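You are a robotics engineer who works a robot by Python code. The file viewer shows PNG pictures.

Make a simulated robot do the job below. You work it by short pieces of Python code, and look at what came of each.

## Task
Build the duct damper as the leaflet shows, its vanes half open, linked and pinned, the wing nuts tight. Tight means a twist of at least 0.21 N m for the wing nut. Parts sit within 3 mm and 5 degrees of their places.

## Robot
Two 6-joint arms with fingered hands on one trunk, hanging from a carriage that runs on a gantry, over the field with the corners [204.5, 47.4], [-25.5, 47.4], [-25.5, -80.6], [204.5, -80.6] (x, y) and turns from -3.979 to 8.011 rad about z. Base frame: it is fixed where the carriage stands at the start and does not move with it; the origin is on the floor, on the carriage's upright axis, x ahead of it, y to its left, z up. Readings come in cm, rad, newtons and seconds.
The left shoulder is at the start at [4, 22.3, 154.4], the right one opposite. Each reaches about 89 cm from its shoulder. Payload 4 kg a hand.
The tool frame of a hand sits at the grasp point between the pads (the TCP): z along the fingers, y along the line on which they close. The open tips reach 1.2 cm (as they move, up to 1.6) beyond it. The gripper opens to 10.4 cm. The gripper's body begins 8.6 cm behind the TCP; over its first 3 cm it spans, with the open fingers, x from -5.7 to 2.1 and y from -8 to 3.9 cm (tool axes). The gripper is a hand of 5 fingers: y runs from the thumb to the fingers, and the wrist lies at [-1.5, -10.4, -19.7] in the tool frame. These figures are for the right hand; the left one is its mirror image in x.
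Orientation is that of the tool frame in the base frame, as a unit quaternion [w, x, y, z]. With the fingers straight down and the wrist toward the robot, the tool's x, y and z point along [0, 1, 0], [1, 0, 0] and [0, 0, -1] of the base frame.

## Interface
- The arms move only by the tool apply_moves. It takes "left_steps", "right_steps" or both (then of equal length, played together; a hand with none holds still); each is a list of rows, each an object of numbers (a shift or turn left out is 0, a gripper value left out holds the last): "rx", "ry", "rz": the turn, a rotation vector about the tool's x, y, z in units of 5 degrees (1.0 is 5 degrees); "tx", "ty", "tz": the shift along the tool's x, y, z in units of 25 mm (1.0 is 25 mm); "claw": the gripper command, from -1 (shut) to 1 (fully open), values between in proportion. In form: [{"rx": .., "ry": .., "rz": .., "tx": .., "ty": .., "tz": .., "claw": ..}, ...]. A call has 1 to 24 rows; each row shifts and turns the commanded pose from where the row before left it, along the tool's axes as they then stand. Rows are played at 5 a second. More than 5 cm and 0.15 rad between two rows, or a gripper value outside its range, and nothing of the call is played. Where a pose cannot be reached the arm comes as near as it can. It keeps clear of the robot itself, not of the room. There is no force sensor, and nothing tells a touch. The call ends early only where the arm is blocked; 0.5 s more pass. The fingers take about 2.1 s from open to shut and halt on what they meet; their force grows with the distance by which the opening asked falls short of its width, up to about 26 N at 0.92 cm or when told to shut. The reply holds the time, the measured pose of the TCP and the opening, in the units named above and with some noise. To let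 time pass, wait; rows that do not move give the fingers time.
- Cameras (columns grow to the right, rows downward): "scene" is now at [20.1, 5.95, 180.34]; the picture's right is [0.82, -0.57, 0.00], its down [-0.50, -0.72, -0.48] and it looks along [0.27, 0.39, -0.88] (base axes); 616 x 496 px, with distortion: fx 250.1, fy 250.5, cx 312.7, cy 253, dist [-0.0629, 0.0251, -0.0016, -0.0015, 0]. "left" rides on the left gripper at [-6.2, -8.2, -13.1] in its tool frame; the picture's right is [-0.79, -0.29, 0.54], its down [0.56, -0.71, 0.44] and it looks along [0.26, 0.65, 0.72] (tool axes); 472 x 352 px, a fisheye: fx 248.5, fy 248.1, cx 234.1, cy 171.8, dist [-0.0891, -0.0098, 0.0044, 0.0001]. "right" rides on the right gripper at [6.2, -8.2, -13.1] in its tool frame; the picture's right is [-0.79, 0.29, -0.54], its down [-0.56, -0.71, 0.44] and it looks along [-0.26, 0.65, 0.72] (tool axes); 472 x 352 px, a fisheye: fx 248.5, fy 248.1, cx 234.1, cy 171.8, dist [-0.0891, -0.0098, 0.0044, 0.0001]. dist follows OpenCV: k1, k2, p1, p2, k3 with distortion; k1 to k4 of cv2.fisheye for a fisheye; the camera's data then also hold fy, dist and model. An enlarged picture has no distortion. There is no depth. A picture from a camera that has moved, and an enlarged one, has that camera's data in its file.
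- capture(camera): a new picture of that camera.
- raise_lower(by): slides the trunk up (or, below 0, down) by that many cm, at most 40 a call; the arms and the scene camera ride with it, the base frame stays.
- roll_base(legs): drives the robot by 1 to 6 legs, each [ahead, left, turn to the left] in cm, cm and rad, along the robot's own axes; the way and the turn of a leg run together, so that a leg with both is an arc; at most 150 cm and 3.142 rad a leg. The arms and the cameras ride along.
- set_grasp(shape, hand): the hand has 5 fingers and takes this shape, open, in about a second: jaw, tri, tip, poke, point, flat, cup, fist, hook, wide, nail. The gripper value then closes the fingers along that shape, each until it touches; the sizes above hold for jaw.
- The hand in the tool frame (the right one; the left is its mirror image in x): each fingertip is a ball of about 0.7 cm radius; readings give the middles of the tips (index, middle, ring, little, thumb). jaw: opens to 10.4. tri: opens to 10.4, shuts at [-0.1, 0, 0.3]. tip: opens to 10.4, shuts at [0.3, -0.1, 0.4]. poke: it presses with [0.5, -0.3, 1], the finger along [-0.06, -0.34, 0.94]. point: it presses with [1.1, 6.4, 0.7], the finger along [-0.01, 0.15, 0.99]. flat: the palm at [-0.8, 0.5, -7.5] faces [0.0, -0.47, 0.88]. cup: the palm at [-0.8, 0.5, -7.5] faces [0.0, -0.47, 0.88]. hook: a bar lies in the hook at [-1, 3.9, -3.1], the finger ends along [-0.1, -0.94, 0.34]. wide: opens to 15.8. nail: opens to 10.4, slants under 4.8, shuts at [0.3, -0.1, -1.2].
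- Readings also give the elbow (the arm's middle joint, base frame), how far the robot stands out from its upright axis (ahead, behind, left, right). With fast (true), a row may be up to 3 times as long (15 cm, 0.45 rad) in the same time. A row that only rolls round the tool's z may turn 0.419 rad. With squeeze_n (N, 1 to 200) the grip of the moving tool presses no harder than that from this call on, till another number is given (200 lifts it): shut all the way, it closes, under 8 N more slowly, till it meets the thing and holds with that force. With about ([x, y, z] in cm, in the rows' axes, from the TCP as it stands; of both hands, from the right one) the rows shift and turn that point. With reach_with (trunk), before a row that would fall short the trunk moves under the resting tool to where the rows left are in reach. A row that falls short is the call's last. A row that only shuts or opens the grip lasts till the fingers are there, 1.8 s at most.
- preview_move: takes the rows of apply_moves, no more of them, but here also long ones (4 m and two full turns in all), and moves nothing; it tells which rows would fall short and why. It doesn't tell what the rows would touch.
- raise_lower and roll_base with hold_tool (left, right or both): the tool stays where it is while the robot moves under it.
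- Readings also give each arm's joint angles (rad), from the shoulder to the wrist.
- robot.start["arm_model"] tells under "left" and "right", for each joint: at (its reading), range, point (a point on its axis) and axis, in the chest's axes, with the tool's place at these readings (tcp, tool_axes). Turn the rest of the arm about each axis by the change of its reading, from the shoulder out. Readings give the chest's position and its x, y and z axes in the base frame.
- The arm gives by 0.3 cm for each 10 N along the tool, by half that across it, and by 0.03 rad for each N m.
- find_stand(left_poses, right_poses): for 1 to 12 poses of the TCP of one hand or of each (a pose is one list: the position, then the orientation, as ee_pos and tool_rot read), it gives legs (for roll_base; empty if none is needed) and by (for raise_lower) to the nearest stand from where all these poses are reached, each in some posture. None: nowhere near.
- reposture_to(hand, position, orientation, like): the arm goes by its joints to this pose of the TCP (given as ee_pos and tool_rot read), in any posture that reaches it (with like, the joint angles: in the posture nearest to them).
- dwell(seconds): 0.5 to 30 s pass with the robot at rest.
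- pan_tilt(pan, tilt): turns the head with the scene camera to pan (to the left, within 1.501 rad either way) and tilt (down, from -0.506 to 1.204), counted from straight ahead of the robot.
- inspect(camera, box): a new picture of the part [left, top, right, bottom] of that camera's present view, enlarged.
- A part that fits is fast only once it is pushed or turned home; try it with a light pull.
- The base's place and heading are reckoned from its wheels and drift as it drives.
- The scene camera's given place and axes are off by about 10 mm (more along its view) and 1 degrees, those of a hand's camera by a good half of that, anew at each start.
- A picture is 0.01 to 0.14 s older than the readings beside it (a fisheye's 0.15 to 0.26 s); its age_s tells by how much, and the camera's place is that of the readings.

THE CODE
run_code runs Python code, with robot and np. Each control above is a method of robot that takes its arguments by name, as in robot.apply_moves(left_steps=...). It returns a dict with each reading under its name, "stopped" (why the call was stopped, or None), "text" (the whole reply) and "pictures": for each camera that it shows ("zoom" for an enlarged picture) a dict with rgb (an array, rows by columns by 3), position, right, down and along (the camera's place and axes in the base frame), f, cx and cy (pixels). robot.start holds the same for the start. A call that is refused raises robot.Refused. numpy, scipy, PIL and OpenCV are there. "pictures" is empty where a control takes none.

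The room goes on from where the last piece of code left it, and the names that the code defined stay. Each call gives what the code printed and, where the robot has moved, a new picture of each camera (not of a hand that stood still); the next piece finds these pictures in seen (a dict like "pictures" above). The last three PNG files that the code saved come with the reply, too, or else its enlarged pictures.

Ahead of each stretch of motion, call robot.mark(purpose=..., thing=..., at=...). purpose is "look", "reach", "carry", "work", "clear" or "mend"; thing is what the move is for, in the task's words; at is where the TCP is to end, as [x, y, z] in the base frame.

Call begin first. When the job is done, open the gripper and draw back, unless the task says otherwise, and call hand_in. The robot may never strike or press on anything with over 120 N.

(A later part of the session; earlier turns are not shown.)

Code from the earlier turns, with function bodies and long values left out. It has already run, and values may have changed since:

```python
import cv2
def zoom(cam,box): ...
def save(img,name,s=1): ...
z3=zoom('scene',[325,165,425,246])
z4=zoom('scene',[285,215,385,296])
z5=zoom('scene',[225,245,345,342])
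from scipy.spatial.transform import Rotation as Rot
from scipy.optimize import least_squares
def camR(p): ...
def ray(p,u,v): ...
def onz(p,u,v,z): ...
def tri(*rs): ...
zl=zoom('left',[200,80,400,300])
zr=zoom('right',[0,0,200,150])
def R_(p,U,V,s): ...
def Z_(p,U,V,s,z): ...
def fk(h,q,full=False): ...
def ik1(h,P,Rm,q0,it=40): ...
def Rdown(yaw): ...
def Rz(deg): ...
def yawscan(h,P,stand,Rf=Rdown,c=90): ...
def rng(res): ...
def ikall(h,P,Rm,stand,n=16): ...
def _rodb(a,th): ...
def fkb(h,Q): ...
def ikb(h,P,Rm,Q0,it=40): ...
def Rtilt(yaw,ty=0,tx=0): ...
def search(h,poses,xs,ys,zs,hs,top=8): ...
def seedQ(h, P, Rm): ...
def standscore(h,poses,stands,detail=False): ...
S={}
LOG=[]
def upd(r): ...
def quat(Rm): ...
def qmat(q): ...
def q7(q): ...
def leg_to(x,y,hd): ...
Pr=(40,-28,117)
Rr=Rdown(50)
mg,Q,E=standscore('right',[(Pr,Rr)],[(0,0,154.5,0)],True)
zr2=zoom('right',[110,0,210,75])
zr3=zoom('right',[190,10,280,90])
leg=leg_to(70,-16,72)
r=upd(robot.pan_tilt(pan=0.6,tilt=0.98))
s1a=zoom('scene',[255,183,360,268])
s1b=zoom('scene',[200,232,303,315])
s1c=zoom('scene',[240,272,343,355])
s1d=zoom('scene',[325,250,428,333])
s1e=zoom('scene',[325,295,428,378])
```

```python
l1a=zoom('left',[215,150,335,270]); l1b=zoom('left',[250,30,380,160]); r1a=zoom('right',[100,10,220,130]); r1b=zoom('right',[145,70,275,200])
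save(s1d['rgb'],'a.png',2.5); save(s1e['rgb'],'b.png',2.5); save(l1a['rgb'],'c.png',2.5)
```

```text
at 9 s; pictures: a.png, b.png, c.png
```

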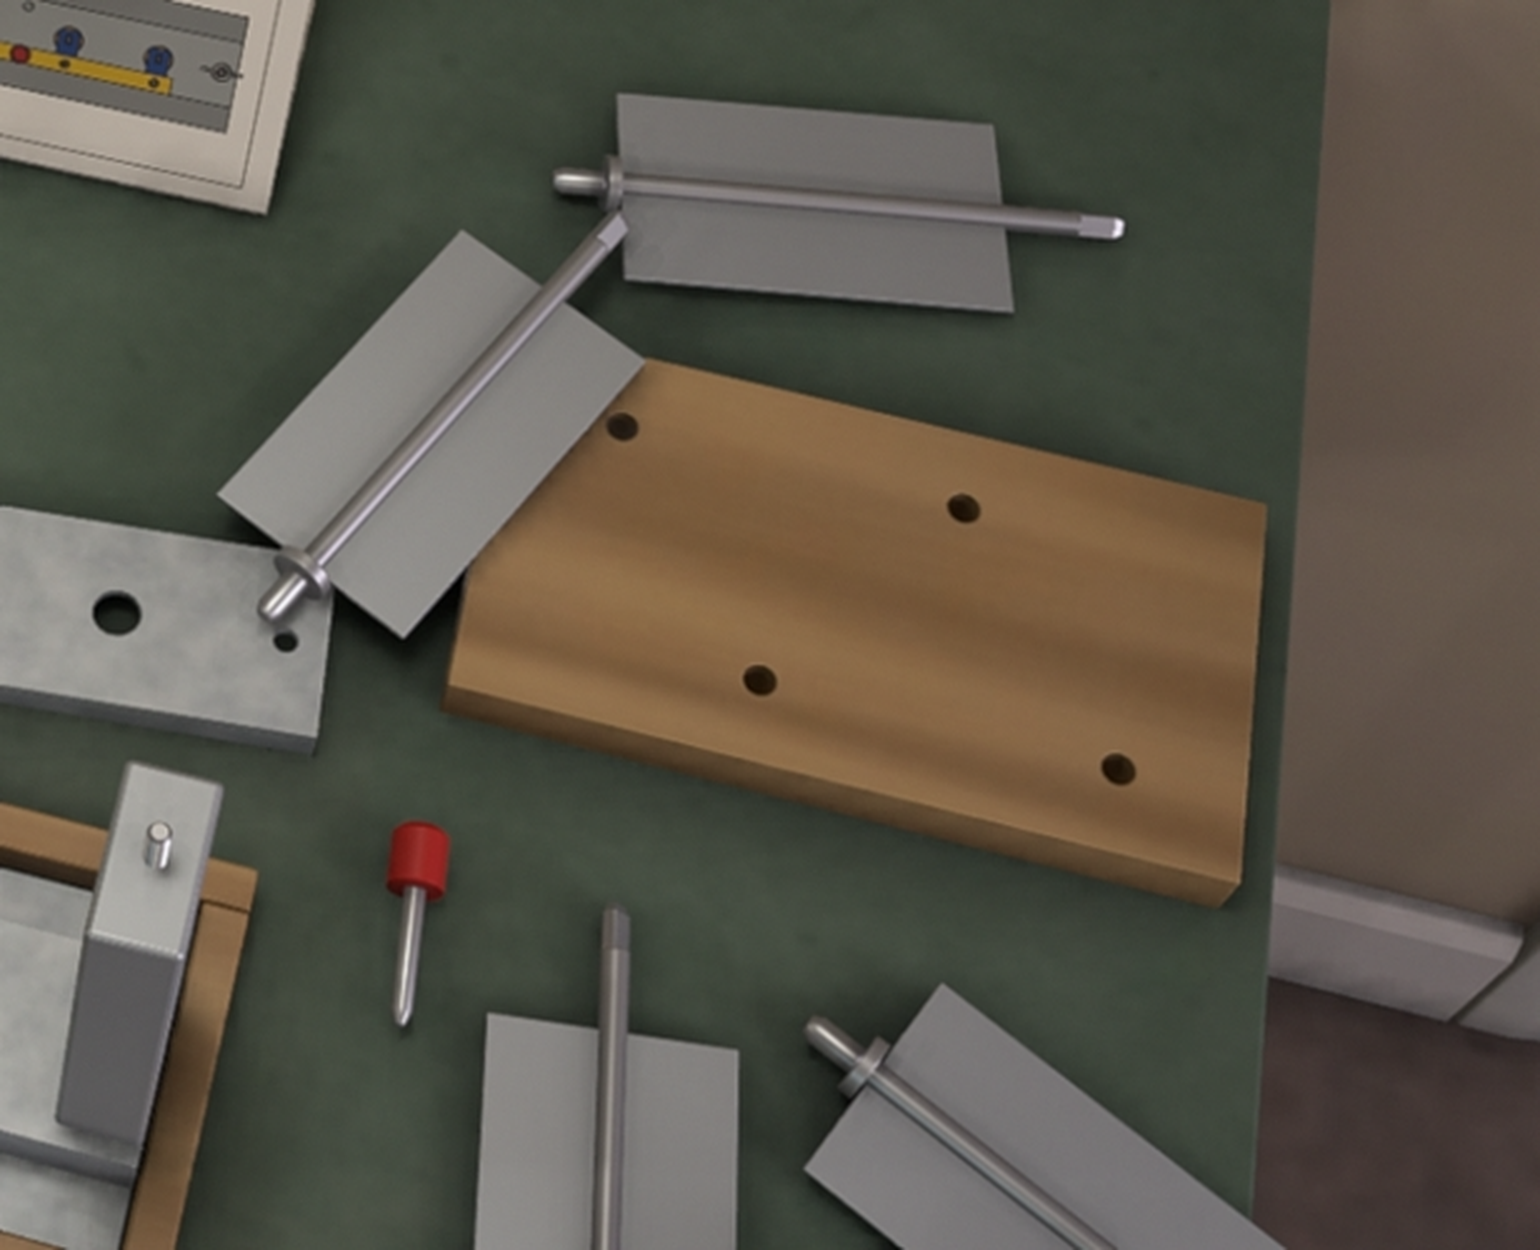

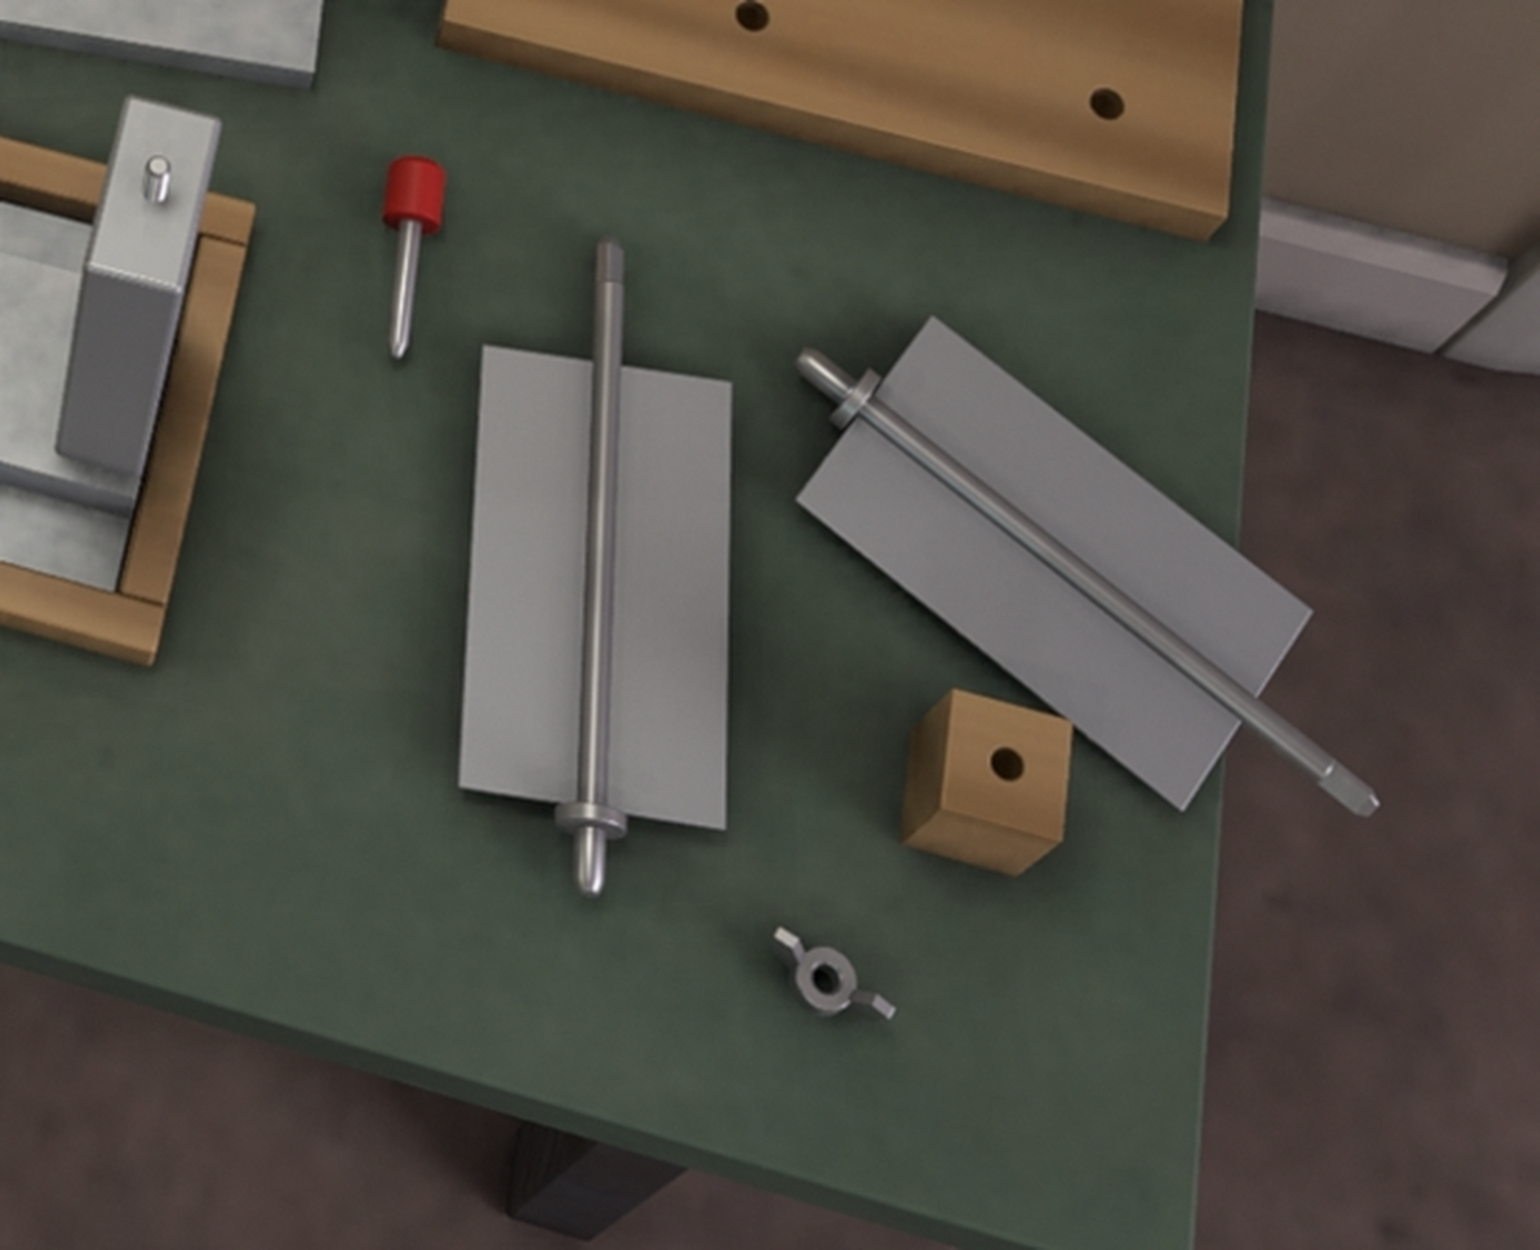

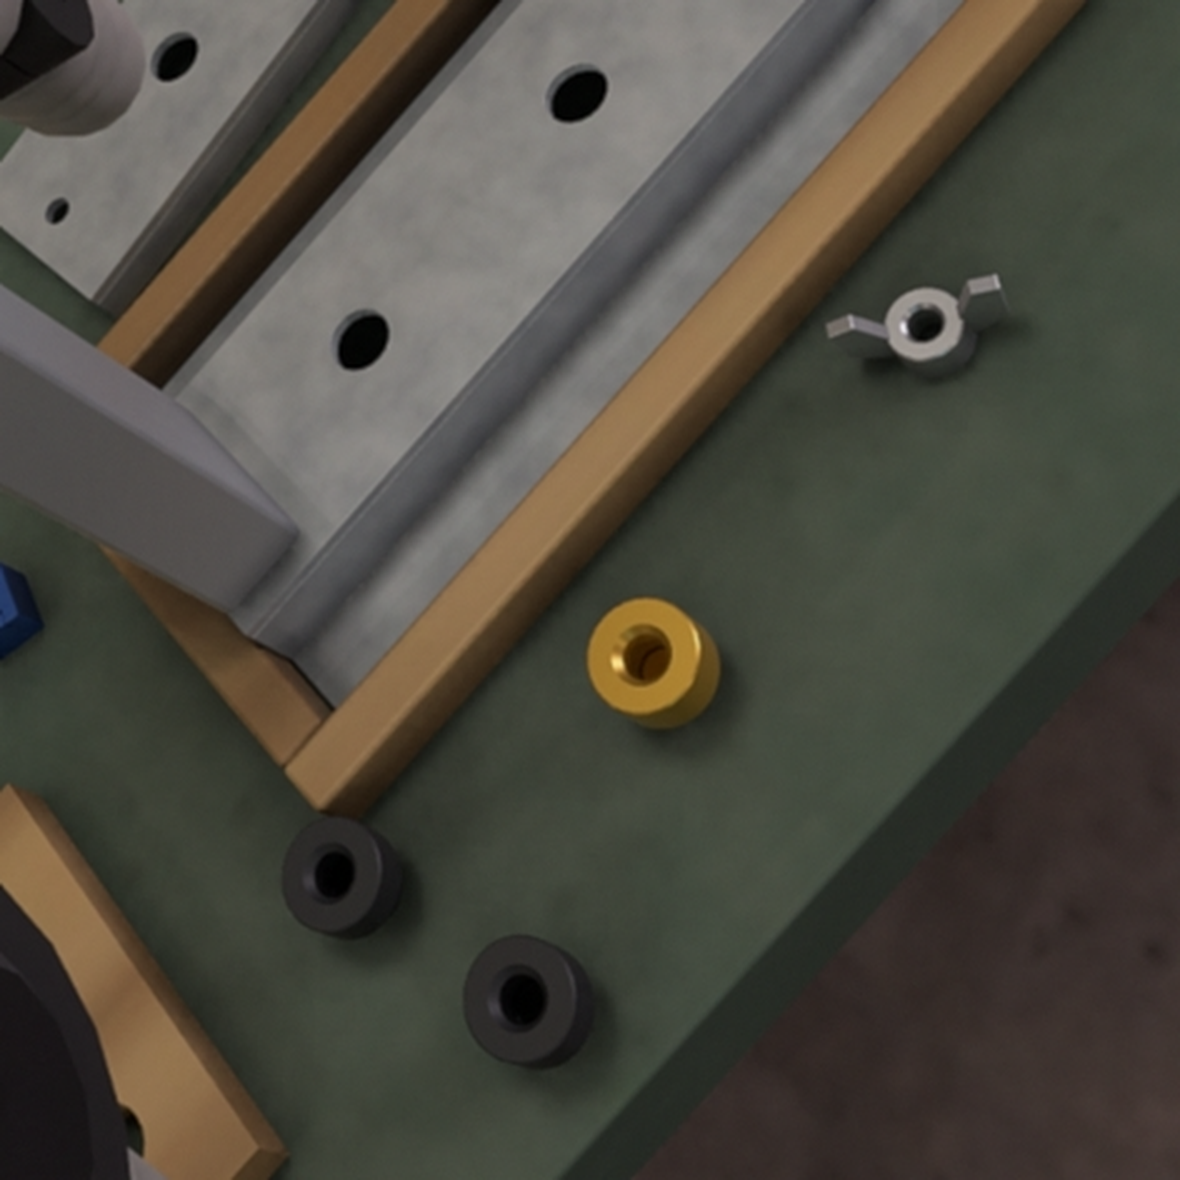

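```python
save(l1b['rgb'],'a.png',2.5); save(r1a['rgb'],'b.png',2.5); save(r1b['rgb'],'c.png',2.5)
```

```text
at 9 s; pictures: a.png, b.png, c.png
```

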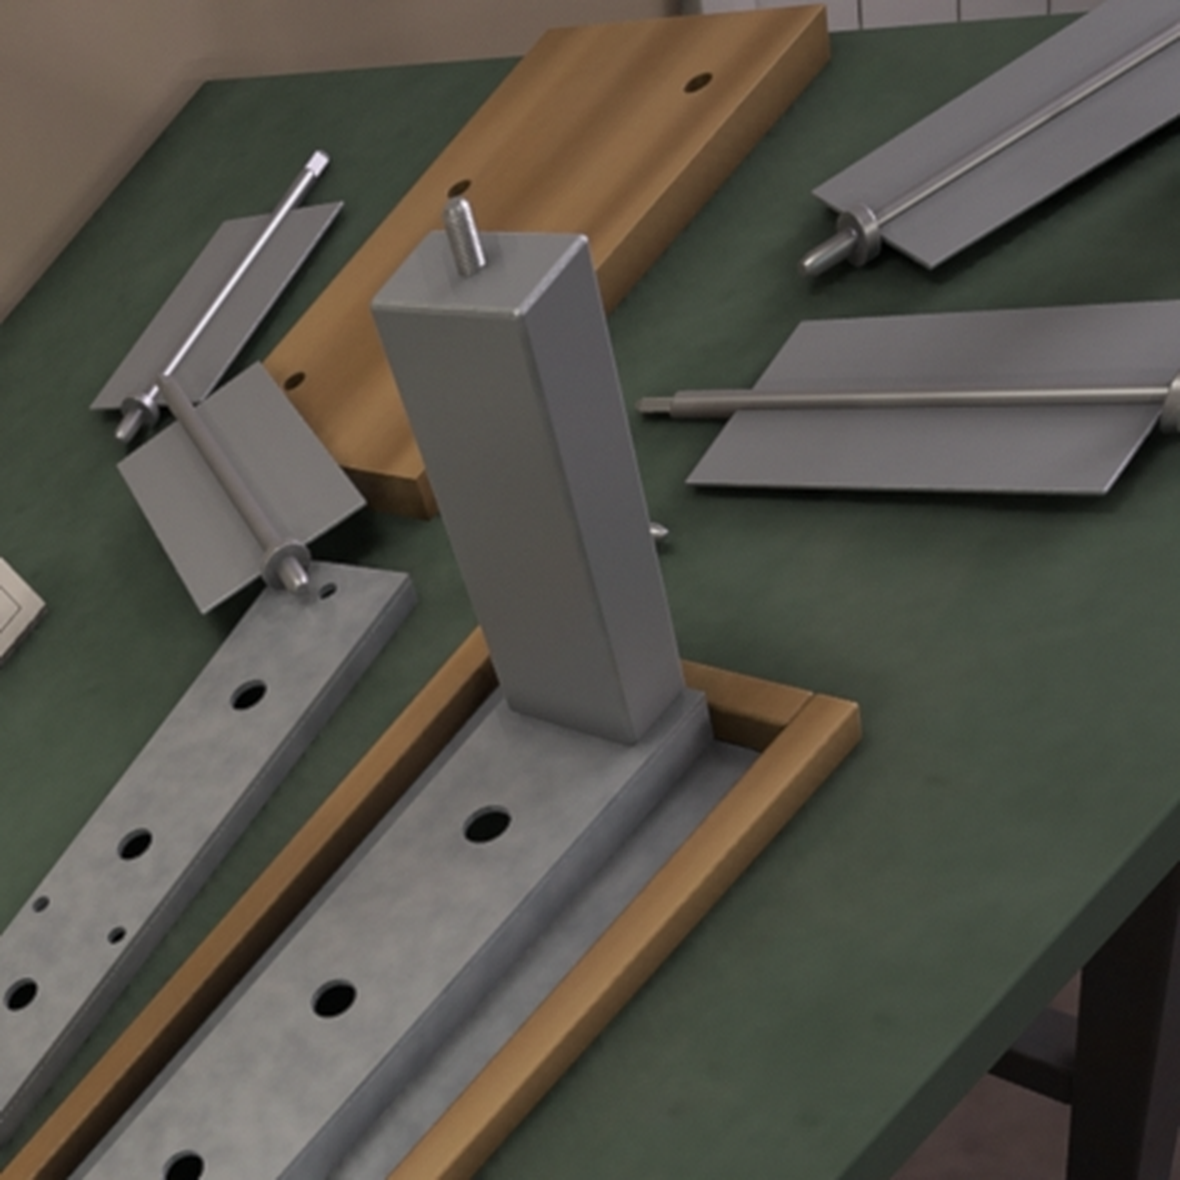

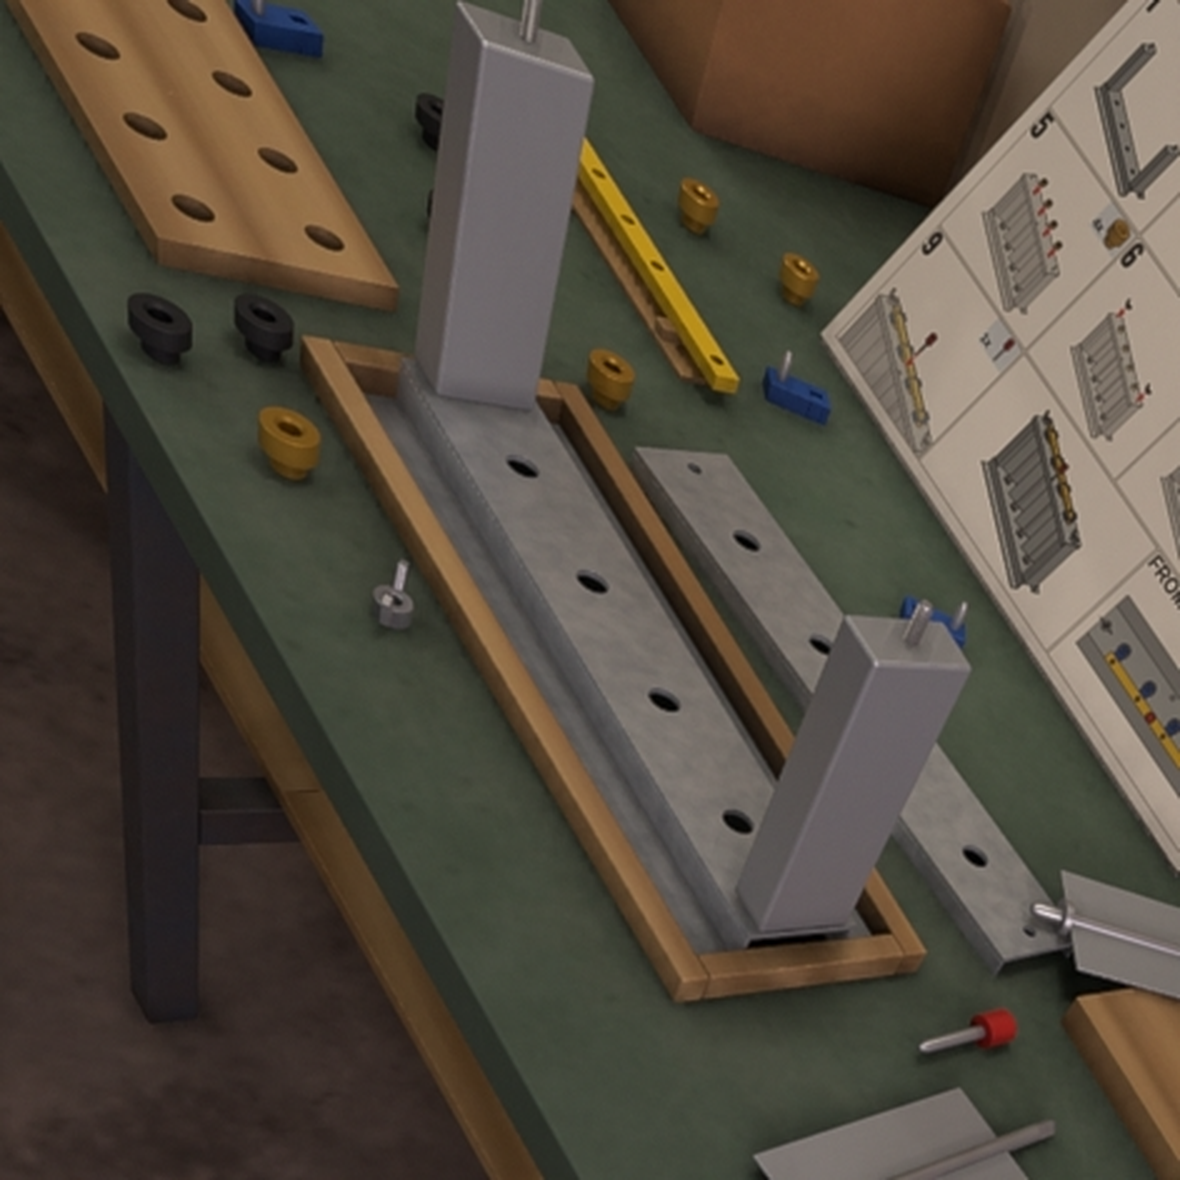

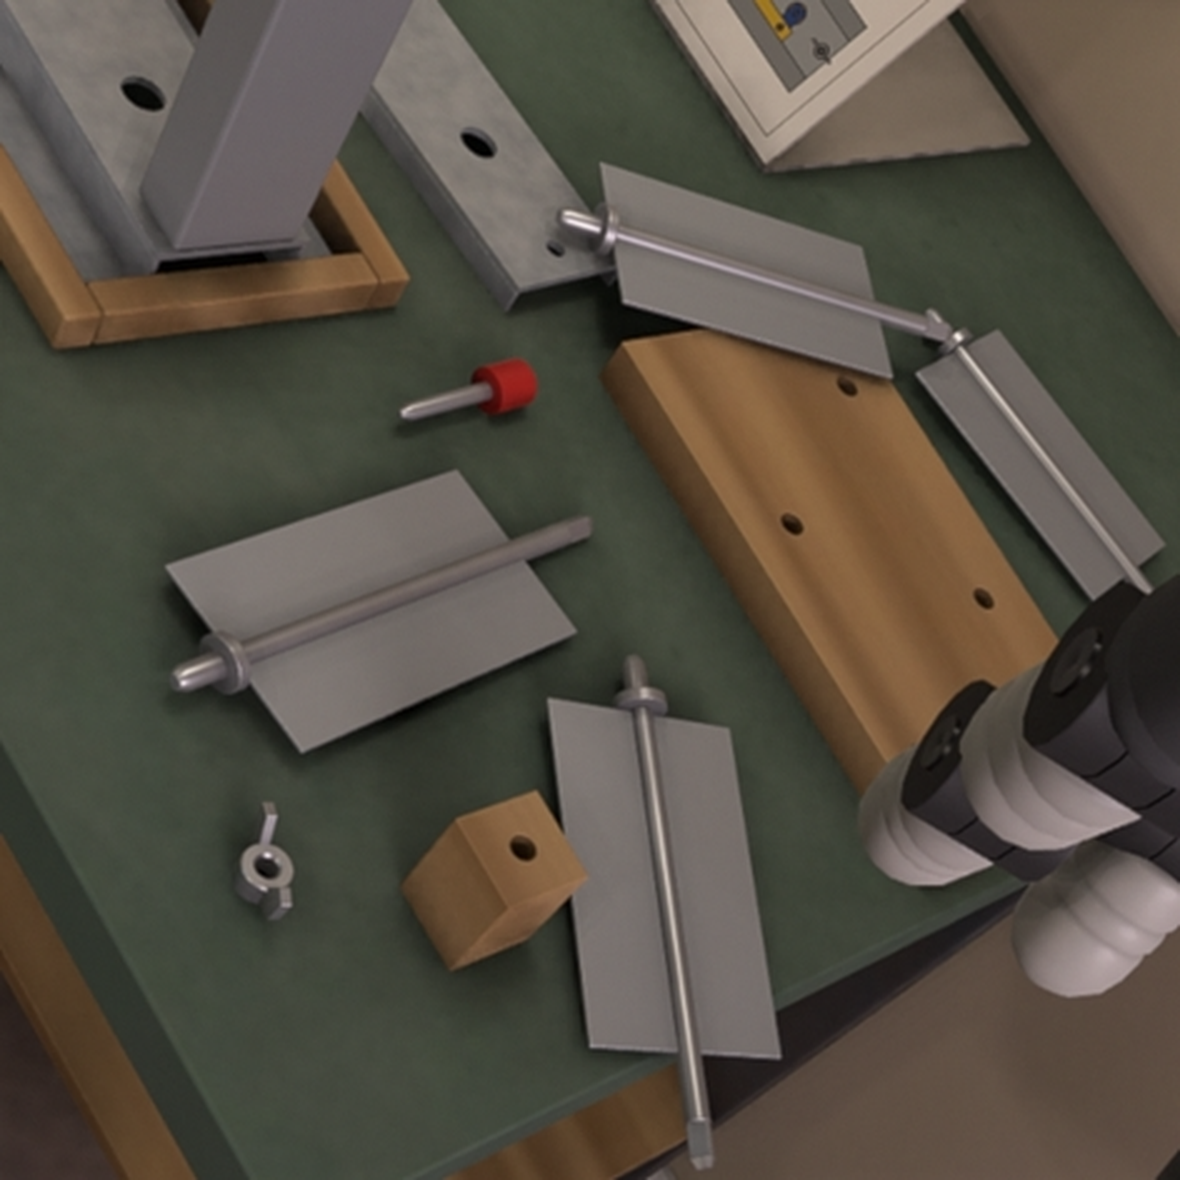

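```python
import re
OBS=[]
def addobs(p,cam,st,s,txt,w=1.0):
    for n,U,V in re.findall(r'(\w+)\s*\(([-\d.]+),\s*([-\d.]+)\)',txt):
        OBS.append(dict(p=p,cam=cam,st=st,n=n,u=(float(U)+.5)/s-.5,v=(float(V)+.5)/s-.5,w=w))
addobs(z3,'scene',0,2.2,"B1(352,501) B2(559,381) B3(580,562) B4(785,440) BH(1157,777) RH4(231,857) RH3(82,968) RSR(331,783) RMF(46,1066) NR(1176,984) SR(643,788) Afb(107,336) Atb(309,179) Atf(439,268) Btl(146,474) Btr(325,451) Bfl(208,739) Bfr(396,716) Cfb(832,630) Ctb(1141,598) Ctf(1204,745) Cff(888,782) Dtr(788,761) Dfr(1054,967) Dfl(927,1080)")
addobs(z4,'scene',0,2.2,"H1(448,805) H2(631,688) H3(806,574) H4(976,464) RSL(184,615) RH1(302,527) RH2(465,407) RH3(622,291) RH4(773,179) RSR(877,103) RMB(503,308) RMF(587,390) SL(305,662) SR(1191,107) NL(810,911) Y2(614,1064) PLfr(388,728) PLfl(322,771) PRfl(1205,209) PRfr(1262,174)")
addobs(z5,'scene',0,2.2,"Y1(204,96) K1(540,502) K2(310,560) K3(994,620) K4(1096,698) Y2(1190,546) W11(378,857) W12(504,774) W13(627,693) W14(747,614) W21(456,990) W22(584,903) W23(709,819) W24(830,737) H1(1052,333) H2(1203,235) RSL(834,175) RH1(931,102)")
addobs(zl,'left',0,2.5,"H4(182,258) H3(214,323) H2(253,401) RSL(160,652) RH1(131,581) RH2(95,496) Y2(471,396) K4(594,459) K3(517,537) K1(370,933) Y3(215,734) W14(493,749) W13(563,875) W12(646,1028) W24(617,682) W23(701,807) W22(805,961) W21(935,1153) NL(393,315) PLfl(217,413)")
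addobs(zr,'right',0,2.5,"H4(421,924) H3(146,1011) RH4(83,672) RSR(255,652) B1(247,457) B4(702,588) BH(968,786) Dtl(661,795) Dtr(750,759) Dfr(942,886) Dfl(885,929) PRfl(432,468) PRfr(519,473)")
addobs(zr2,'right',0,2.5,"H1(516,753) H2(705,816) H3(873,872) H4(1022,922) RH1(531,605) RH2(703,661) RH3(856,713) RH4(993,758) RMB(769,655) RMF(795,721) RSR(1081,788) K3(284,834) K4(339,939) Y2(524,935) Y3(223,507) NL(742,1006) L5(136,354) SL(431,197) PLfl(392,284) PLfr(472,322)")
addobs(zr3,'right',0,2.5,"H4(102,654) RH4(61,423) RSR(184,464) B2(533,451) B3(480,530) B4(677,610) BH(833,915) NR(764,1073) Dtl(417,726) Dtr(557,760) Dfr(682,996) Dfl(541,974) Btl(166,199) Bfl(98,345) Bfr(269,462) Btr(324,312) Cfb(641,730) Cff(625,823) SR(477,235) PRfl(440,329) PRfr(502,358)")
addobs(s1b,'scene',1,2.5,"Y4(566,229) Y1(754,152) K2(328,610) K1(526,754) Y3(897,735) L1(292,356) L2(497,407) L3(600,433) L4(705,459) L5(917,512) W11(63,900) W12(220,943) W13(380,987) W14(541,1032) RSL(1108,740) RH1(1270,766) RH2(1504,805) H1(1066,1081) H2(1306,1145) SL(780,779)")
addobs(s1c,'scene',1,2.5,"H1(470,487) H2(710,552) H3(956,619) H4(1207,687) RSL(511,146) RH1(674,172) RH2(908,211) RH3(1146,250) RH4(1387,290) RMB(1040,166) RMF(1012,296) K4(67,847) Y2(315,814) NL(621,882) SL(183,186) SR(1430,510) Y3(300,140) PLfl(122,284) PLfr(205,303) PRfl(1358,612) PRfr(1453,637)")
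addobs(s1d,'scene',1,2.5,"B1(622,426) B2(963,508) B3(759,680) B4(1118,769) RH4(117,612) RSR(285,641) SR(159,831) Afb(617,93) Atb(994,125) Atf(1014,312) Aff(625,279) Btl(461,229) Btr(646,359) Bfl(217,494) Bfr(404,638) Dtl(487,1013) Dtr(739,1050) Cfb(943,982) Cff(803,1168)")
addobs(s1e,'scene',1,2.5,"B3(752,16) B4(1107,104) BH(1007,764) NR(826,978) Dtl(483,345) Dtr(732,381) Dfl(459,787) Dfr(726,829) Cfb(933,316) Cff(796,499) Ctb(1313,611) Ctf(1183,810)")
addobs(l1a,'left',1,2.5,"H1(361,339) H2(577,93) RH1(175,56) RSL(57,210) NL(924,323) Y2(644,655) K3(334,874) K4(520,996)")
addobs(l1b,'left',1,2.5,"H4(487,823) H3(334,998) RH4(248,694) RH3(135,843) RH2(21,994) RMB(41,903) RMF(116,935) RSR(327,590) B1(294,380) B2(459,187) B4(698,82) SR(456,203) Dtl(687,484) Dtr(802,322) Dfl(1106,493) Cfb(812,193) Cff(931,268) Bfl(204,613) Bfr(366,504) Btl(117,466) Btr(262,361) Afb(90,408) Atb(224,221) Atf(344,202) PRfl(521,315) PRfr(586,236)")
addobs(r1a,'right',1,2.5,"H1(522,465) H2(592,581) H3(664,699) H4(737,821) RSL(694,468) RH1(746,541) RH4(974,856) W24(193,208) W23(145,126) W22(98,45) W14(324,237) W13(277,160) W12(231,83) K4(160,314) K3(264,315) Y2(290,427) Y3(611,365) Y4(699,192) Y1(800,266) L2(598,174) L3(627,219) L4(657,265) L5(717,361) SR(926,605) PRfr(877,664) PRfl(846,617)")
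addobs(r1b,'right',1,2.5,"H4(143,93) RH4(478,143) RSR(555,248) B1(847,386) B3(791,523) B4(983,598) BH(523,848) NR(267,864) Dtl(457,470) Dtr(577,632) Dfl(165,567) Dfr(303,753) Cff(548,698) Cfb(729,728) Ctf(590,1048) Ctb(781,1058) Bfl(601,163) Bfr(623,303) Btl(862,246) Btr(892,378) Afb(999,330) Aff(916,373) Atb(1164,546)")
from scipy.sparse import lil_matrix
CAMS=['scene','left','right']
CAL={c:np.zeros(6) for c in CAMS}; DRIFT={}; PT={}; PIX=np.zeros(2); CUR=1
def bundle(obs=None,ref=1,sigR=0.0008,sigP=0.02,verbose=True):
    global PIX
    obs=obs or OBS
    cnt={}
    for o in obs: cnt.setdefault(o['n'],set()).add((o['cam'],tuple(np.round(o['p']['position'],2))))
    obs=[o for o in obs if len(cnt[o['n']])>1]
    names=sorted({o['n'] for o in obs}); sts=sorted({o['st'] for o in obs}-{ref})
    vk=lambda o:(o['cam'],tuple(np.round(o['p']['position'],2)))
    views=sorted({vk(o) for o in obs})
    X0=np.array([PT[n] if n in PT else tri(*[ray(o['p'],o['u'],o['v']) for o in obs if o['n']==n])[0] for n in names])
    ip=np.array([names.index(o['n']) for o in obs]); ic=np.array([CAMS.index(o['cam']) for o in obs]); iv=np.array([views.index(vk(o)) for o in obs])
    ist=np.array([sts.index(o['st']) if o['st']!=ref else len(sts) for o in obs])
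    Rn=np.array([camR(o['p']) for o in obs]); Pn=np.array([o['p']['position'] for o in obs],float)
    F=np.array([o['p']['f'] for o in obs]); C=np.array([[o['p']['cx'],o['p']['cy']] for o in obs]); UV=np.array([[o['u'],o['v']] for o in obs]); W=np.array([o['w'] for o in obs])
    n1=18; n2=n1+3*len(sts); n3=n2+2; n4=n3+6*len(views)
    def res(x,raw=False):
        cal=x[:18].reshape(3,6); dr=np.vstack([x[n1:n2].reshape(-1,3),np.zeros(3)]); vw=x[n3:n4].reshape(-1,6); X=x[n4:].reshape(-1,3)[ip]
        d=dr[ist]; c,s=np.cos(d[:,2]),np.sin(d[:,2]); a=X[:,0]-56; b=X[:,1]-39
        Xs=np.stack([c*a-s*b+56+d[:,0],s*a+c*b+39+d[:,1],X[:,2]],1)
        Xc=np.einsum('nji,nj->ni',Rn,Xs-Pn)-cal[ic,:3]-vw[iv,:3]
        Xc=Rot.from_rotvec(cal[ic,3:]+vw[iv,3:]).inv().apply(Xc)
        e=F[:,None]*Xc[:,:2]/Xc[:,2:]+C+x[n2:n3]-UV
        if raw: return e
        pr=(cal/np.array([[1,1,1.5,.017,.017,.017],[.6,.6,.8,.01,.01,.01],[.6,.6,.8,.01,.01,.01]])).ravel()
        return np.r_[(e*W[:,None]/0.4).ravel(),pr,x[n2:n3]/0.5,(vw/np.array([sigP]*3+[sigR]*3)).ravel()]
    x0=np.r_[np.concatenate([CAL[c] for c in CAMS]),np.concatenate([DRIFT.get(s,np.zeros(3)) for s in sts]) if sts else [],PIX,np.zeros(6*len(views)),X0.ravel()]
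    sol=least_squares(res,x0,loss='soft_l1',f_scale=2.0,x_scale='jac',max_nfev=40); x=sol.x
    for i,c in enumerate(CAMS): CAL[c]=x[6*i:6*i+6]
    for i,s in enumerate(sts): DRIFT[s]=x[n1+3*i:n1+3*i+3]
    DRIFT[ref]=np.zeros(3); PIX=x[n2:n3]
    for i,n in enumerate(names): PT[n]=x[n4+3*i:n4+3*i+3]
    e=res(x,True); cov=np.linalg.inv(sol.jac.T@sol.jac); sd=np.sqrt(np.diag(cov))
    if verbose:
        print('rms px',np.sqrt((e**2).mean()),'pix',PIX,'drift',{k:np.round(v,4).tolist() for k,v in DRIFT.items()})
        for i,c in enumerate(CAMS): print(c,CAL[c][:3],np.degrees(CAL[c][3:]),'sd',sd[6*i:6*i+3],np.degrees(sd[6*i+3:6*i+6]))
        print('view dev deg',np.round(np.degrees(np.linalg.norm(x[n3:n4].reshape(-1,6)[:,3:],axis=1)),3))
        for k in np.argsort(-np.abs(e).max(1))[:5]: print('  out',obs[k]['cam'],obs[k]['st'],obs[k]['n'],e[k])
    return {n:sd[n4+3*i:n4+3*i+3] for i,n in enumerate(names)}
sd=bundle()
for n in sorted(PT): print(n,PT[n],sd[n])
```

```text
rms px 2.666993735865567 pix [-0.31 -0.17] drift {0: [-0.0103, -0.1299, -0.0014], 1: [0.0, 0.0, 0.0]}
scene [ 0.11 -0.2   0.28] [-0.29 -0.18  0.4 ] sd [0.18 0.31 0.47] [0.05 0.1  0.15]
left [-0.14 -0.19  1.19] [-0.51  0.19  0.06] sd [0.35 0.22 0.4 ] [0.11 0.1  0.13]
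right [ 0.12 -0.09 -0.7 ] [-0.55 -0.6   0.07] sd [0.23 0.25 0.37] [0.1  0.09 0.13]
view dev deg [0.04 0.04 0.11 0.03 0.09 0.04 0.04]
  out right 1 B4 [-17.65  61.53]
  out left 0 PLfl [1.85 0.76]
  out left 1 Btr [-1.18 -0.26]
  out right 0 PRfl [-0.9  -0.63]
  out scene 0 PRfr [-0.84 -0.75]
Afb [79.69 74.2  83.2 ] [0.16 0.16 0.44]
Aff [80.97 67.49 83.19] [0.15 0.16 0.45]
Atb [91.41 76.4  82.84] [0.14 0.14 0.45]
Atf [92.68 69.77 82.79] [0.13 0.13 0.45]
B1 [81.56 61.76 84.3 ] [0.14 0.15 0.44]
B2 [91.57 61.73 84.34] [0.12 0.13 0.44]
B3 [86.56 54.72 84.28] [0.12 0.13 0.44]
B4 [96.57 54.7  84.36] [0.11 0.11 0.44]
BH [95.1  35.17 86.46] [0.11 0.12 0.44]
Bfl [70.49 56.24 84.46] [0.15 0.17 0.44]
Bfr [76.57 53.23 84.44] [0.14 0.16 0.44]
Btl [75.76 66.87 84.81] [0.15 0.17 0.44]
Btr [81.87 63.88 84.8 ] [0.14 0.15 0.44]
Cfb [92.75 47.65 83.17] [0.11 0.12 0.44]
Cff [89.74 41.56 83.14] [0.11 0.12 0.44]
Ctb [103.44  42.43  82.66] [0.09 0.1  0.44]
Ctf [100.49  36.38  82.6 ] [0.1  0.1  0.44]
Dfl [82.34 31.79 83.11] [0.13 0.15 0.44]
Dfr [89.1  32.6  83.12] [0.12 0.13 0.44]
Dtl [80.93 43.62 82.79] [0.13 0.15 0.44]
Dtr [87.7  44.42 82.82] [0.12 0.13 0.44]
H1 [45.45 39.2  84.52] [0.2  0.25 0.44]
H2 [52.45 39.21 84.51] [0.19 0.23 0.44]
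H3 [59.47 39.2  84.51] [0.17 0.21 0.44]
H4 [66.49 39.21 84.49] [0.16 0.19 0.44]
K1 [26.41 44.57 84.09] [0.25 0.3  0.45]
K2 [18.52 47.44 84.05] [0.27 0.32 0.46]
K3 [37.45 31.53 84.04] [0.22 0.27 0.44]
K4 [38.72 27.15 84.09] [0.22 0.27 0.44]
L2 [20.36 55.27 84.25] [0.27 0.32 0.45]
L3 [23.88 55.24 84.29] [0.26 0.31 0.45]
L4 [27.41 55.23 84.32] [0.25 0.3  0.45]
L5 [34.44 55.24 84.27] [0.23 0.28 0.45]
NL [52.86 30.43 83.15] [0.19 0.23 0.44]
NR [91.98 29.71 83.15] [0.12 0.12 0.44]
PLfl [39.54 36.95 98.95] [0.22 0.27 0.44]
PLfr [41.67 37.03 98.87] [0.21 0.26 0.45]
PRfl [70.39 37.   98.77] [0.15 0.18 0.44]
PRfr [72.57 37.03 98.81] [0.15 0.17 0.44]
RH1 [47.47 50.26 83.63] [0.2  0.24 0.44]
RH2 [54.45 50.89 83.64] [0.19 0.22 0.44]
RH3 [61.46 51.54 83.62] [0.17 0.2  0.44]
RH4 [68.46 52.19 83.61] [0.16 0.18 0.44]
RMB [57.76 53.3  83.64] [0.18 0.21 0.44]
RMF [58.13 49.08 83.67] [0.18 0.21 0.44]
RSL [42.57 49.78 83.65] [0.21 0.25 0.44]
RSR [73.34 52.63 83.62] [0.15 0.17 0.44]
SL [ 40.55  39.18 100.53] [0.22 0.27 0.45]
SR [ 71.42  39.2  100.49] [0.15 0.18 0.44]
W11 [15.37 36.89 83.63] [0.28 0.33 0.46]
W12 [20.38 36.9  83.61] [0.26 0.32 0.45]
W13 [25.38 36.91 83.56] [0.25 0.3  0.44]
W14 [30.39 36.91 83.58] [0.24 0.29 0.44]
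W21 [15.38 31.51 83.49] [0.28 0.34 0.48]
W22 [20.38 31.5  83.6 ] [0.26 0.32 0.45]
W23 [25.4  31.49 83.57] [0.25 0.31 0.44]
W24 [30.4  31.49 83.55] [0.24 0.29 0.44]
Y1 [24.14 66.42 84.4 ] [0.27 0.3  0.45]
Y2 [44.71 29.66 84.26] [0.21 0.25 0.44]
Y3 [36.73 47.99 84.29] [0.22 0.27 0.44]
Y4 [19.64 61.91 84.47] [0.27 0.32 0.45]
at 9 s; pictures: none, as the robot has not moved
```

```python
for o in OBS:
    if o['p'] is r1b and o['n']=='B4': o['n']='B2'
sd=bundle()
def cp(p,cam,st=None):
    "picture with corrected camera, in the current world frame"
    Rn=camR(p); c=CAL[cam]; Rr=Rn@Rot.from_rotvec(c[3:]).as_matrix(); pos=np.array(p['position'],float)+Rn@c[:3]
    if st is not None and st!=CUR:
        d=DRIFT[st]; Rd=Rz(-np.degrees(d[2])); o=np.array([56,39,0.]); pos=Rd@(pos-o-np.array([d[0],d[1],0]))+o; Rr=Rd@Rr
    q=dict(p); q.update(position=pos,right=Rr[:,0],down=Rr[:,1],along=Rr[:,2],cx=p['cx']+PIX[0],cy=p['cy']+PIX[1]); return q
def proj(p,X,s=1):
    X=np.atleast_2d(np.array(X,float)); Xc=(X-np.array(p['position']))@camR(p)
    if p.get('dist') is None: uv=p['f']*Xc[:,:2]/Xc[:,2:]+[p['cx'],p['cy']]
    else:
        K=np.array([[p['f'],0,p['cx']],[0,p['fy'],p['cy']],[0,0,1.]])
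        if 'fish' in p['model']: uv=cv2.fisheye.projectPoints(Xc[None].copy(),np.zeros(3),np.zeros(3),K,np.array(p['dist'],float))[0][0]
        else: uv=cv2.projectPoints(Xc,np.zeros(3),np.zeros(3),K,np.array(p['dist'],float))[0][:,0]
    return (uv+.5)*s-.5
def circ(c,r,ax=(0,0,1),n=48):
    ax=np.array(ax,float);ax/=np.linalg.norm(ax); a=np.cross(ax,[0.3,0.9,0.1]);a/=np.linalg.norm(a); b=np.cross(ax,a); t=np.linspace(0,2*np.pi,n+1)
    return np.array(c,float)+r*(np.outer(np.cos(t),a)+np.outer(np.sin(t),b))
def draw(p,curves,s=2.5,crop=None,gain=1.0,dots=True):
    im=cv2.resize(p['rgb'],None,fx=s,fy=s,interpolation=cv2.INTER_CUBIC)
    if gain!=1: im=(255*(im/255.)**(1/gain)).astype(np.uint8)
    im=np.ascontiguousarray(im)
    cols=[(255,0,0),(0,255,0),(0,255,255),(255,0,255),(255,255,0)]
    for i,c in enumerate(curves):
        uv=proj(p,c,s)
        if dots or len(uv)==1:
            for u in uv: cv2.circle(im,(int(u[0]*16),int(u[1]*16)),16 if len(uv)>1 else 40,cols[i%5],-1,cv2.LINE_AA,4)
        else: cv2.polylines(im,[np.int32(uv*16)],False,cols[i%5],1,cv2.LINE_AA,4)
    if crop is not None:
        c=proj(p,crop[0],s)[0]; h=crop[1]; pad=np.pad(im,((2000,2000),(2000,2000),(0,0))); x,y=int(c[0])+2000,int(c[1])+2000; im=pad[y-h:y+h,x-h:x+h]
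    return im
def T2(*a):
    return tri(*[R_(cp(p,cam,st),U,V,s) for p,cam,st,U,V,s in a])
print('tray FL top',T2((s1c,'scene',1,134,640,2.5),(l1a,'left',1,324,812,2.5),(r1a,'right',1,302,337,2.5)))
print('tray FR top',T2((s1c,'scene',1,1425,1015,2.5),(l1b,'left',1,858,703,2.5),(r1a,'right',1,684,990,2.5)))
print('tray FR bot',T2((zr3,'right',0,324,908,2.5),(l1b,'left',1,861,737,2.5)))
print('board foot',T2((s1e,'scene',1,1209,240,2.5),(l1b,'left',1,830,56,2.5),(zr3,'right',0,735,715,2.5)))
print('block foot',T2((s1e,'scene',1,902,840,2.5),(zr3,'right',0,749,1017,2.5),(z3,'scene',0,1119,891,2.2),(r1b,'right',1,403,887,2.5)))
K=PT['K4']; ims=[]
for p,cam,st,s in((zr2,'right',0,8),(r1a,'right',1,10),(l1a,'left',1,5)):
    ims.append(draw(cp(p,cam,st),[circ(K,1.1),circ(K-[0,0,1.0],1.1),circ(K-[0,0,1.7],0.65)],s,(K-[0,0,.8],220),gain=1.8))
K=PT['Y2']; ims2=[]
for p,cam,st,s in((zr2,'right',0,8),(r1a,'right',1,10),(l1a,'left',1,5)):
    ims2.append(draw(cp(p,cam,st),[circ(K,1.1),circ(K-[0,0,1.2],1.1),circ(K-[0,0,1.95],0.65)],s,(K-[0,0,.8],220),gain=1.3))
K=PT['H2']; ims3=[]
for p,cam,st,s in((zr2,'right',0,8),(s1c,'scene',1,10),(l1a,'left',1,5)):
    ims3.append(draw(cp(p,cam,st),[circ(K,0.7)],s,(K,220),gain=1.3))
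save(np.vstack([np.hstack(ims),np.hstack(ims2),np.hstack(ims3)]),'a.png')
for z in(154.4,148,143,138):
    print(z,standscore('left',[((37.5,31.5,z_),Rdown(y)) for y in(140,155) for z_ in(83.5,100)]+[((66.5,39.2,z_),Rdown(y)) for y in(75,85) for z_ in(85.5,101)]+[((18.5,47.4,83.5),Rdown(y)) for y in(90,110)],[(69.9,-16.45,z,71.44)]))
```

```text
rms px 0.26939089208186134 pix [-0.34 -0.14] drift {0: [-0.0301, -0.1404, -0.0015], 1: [0.0, 0.0, 0.0]}
scene [ 0.11 -0.17  0.35] [-0.3  -0.18  0.39] sd [0.18 0.31 0.47] [0.05 0.1  0.15]
left [-0.09 -0.19  1.24] [-0.53  0.19  0.05] sd [0.34 0.22 0.4 ] [0.11 0.1  0.13]
right [ 0.1  -0.08 -0.66] [-0.57 -0.6   0.04] sd [0.23 0.25 0.37] [0.1  0.09 0.13]
view dev deg [0.04 0.04 0.11 0.03 0.09 0.04 0.04]
  out left 0 PLfl [1.85 0.79]
  out left 1 Btr [-1.21 -0.29]
  out right 0 PRfl [-0.96 -0.59]
  out right 0 Dfr [-0.33 -0.86]
  out right 1 Bfl [-0.82  0.36]
tray FL top (array([38.05, 32.83, 83.74]), [0.01, 0.14, 0.13])
tray FR top (array([74.12, 32.84, 83.43]), [0.2, 0.09, 0.13])
tray FR bot (array([73.96, 32.82, 82.26]), [0.03, 0.03])
board foot (array([100.17,  52.28,  82.22]), [0.04, 0.04, 0.06])
block foot (array([93.68, 33.84, 82.13]), [0.09, 0.19, 0.18, 0.12])
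154.4 [[ 0.59  0.7   0.56  0.54  0.28  0.22  0.27  0.18 -7.46 -6.96]]
148 [[ 0.62  0.51  0.59  0.35  0.26  0.19  0.23  0.14 -4.11 -2.5 ]]
143 [[ 0.65  0.36  0.62  0.2   0.24  0.16  0.21  0.11 -0.23  0.33]]
138 [[0.7  0.2  0.55 0.05 0.22 0.14 0.18 0.08 0.51 0.51]]
at 9 s; pictures: a.png
```

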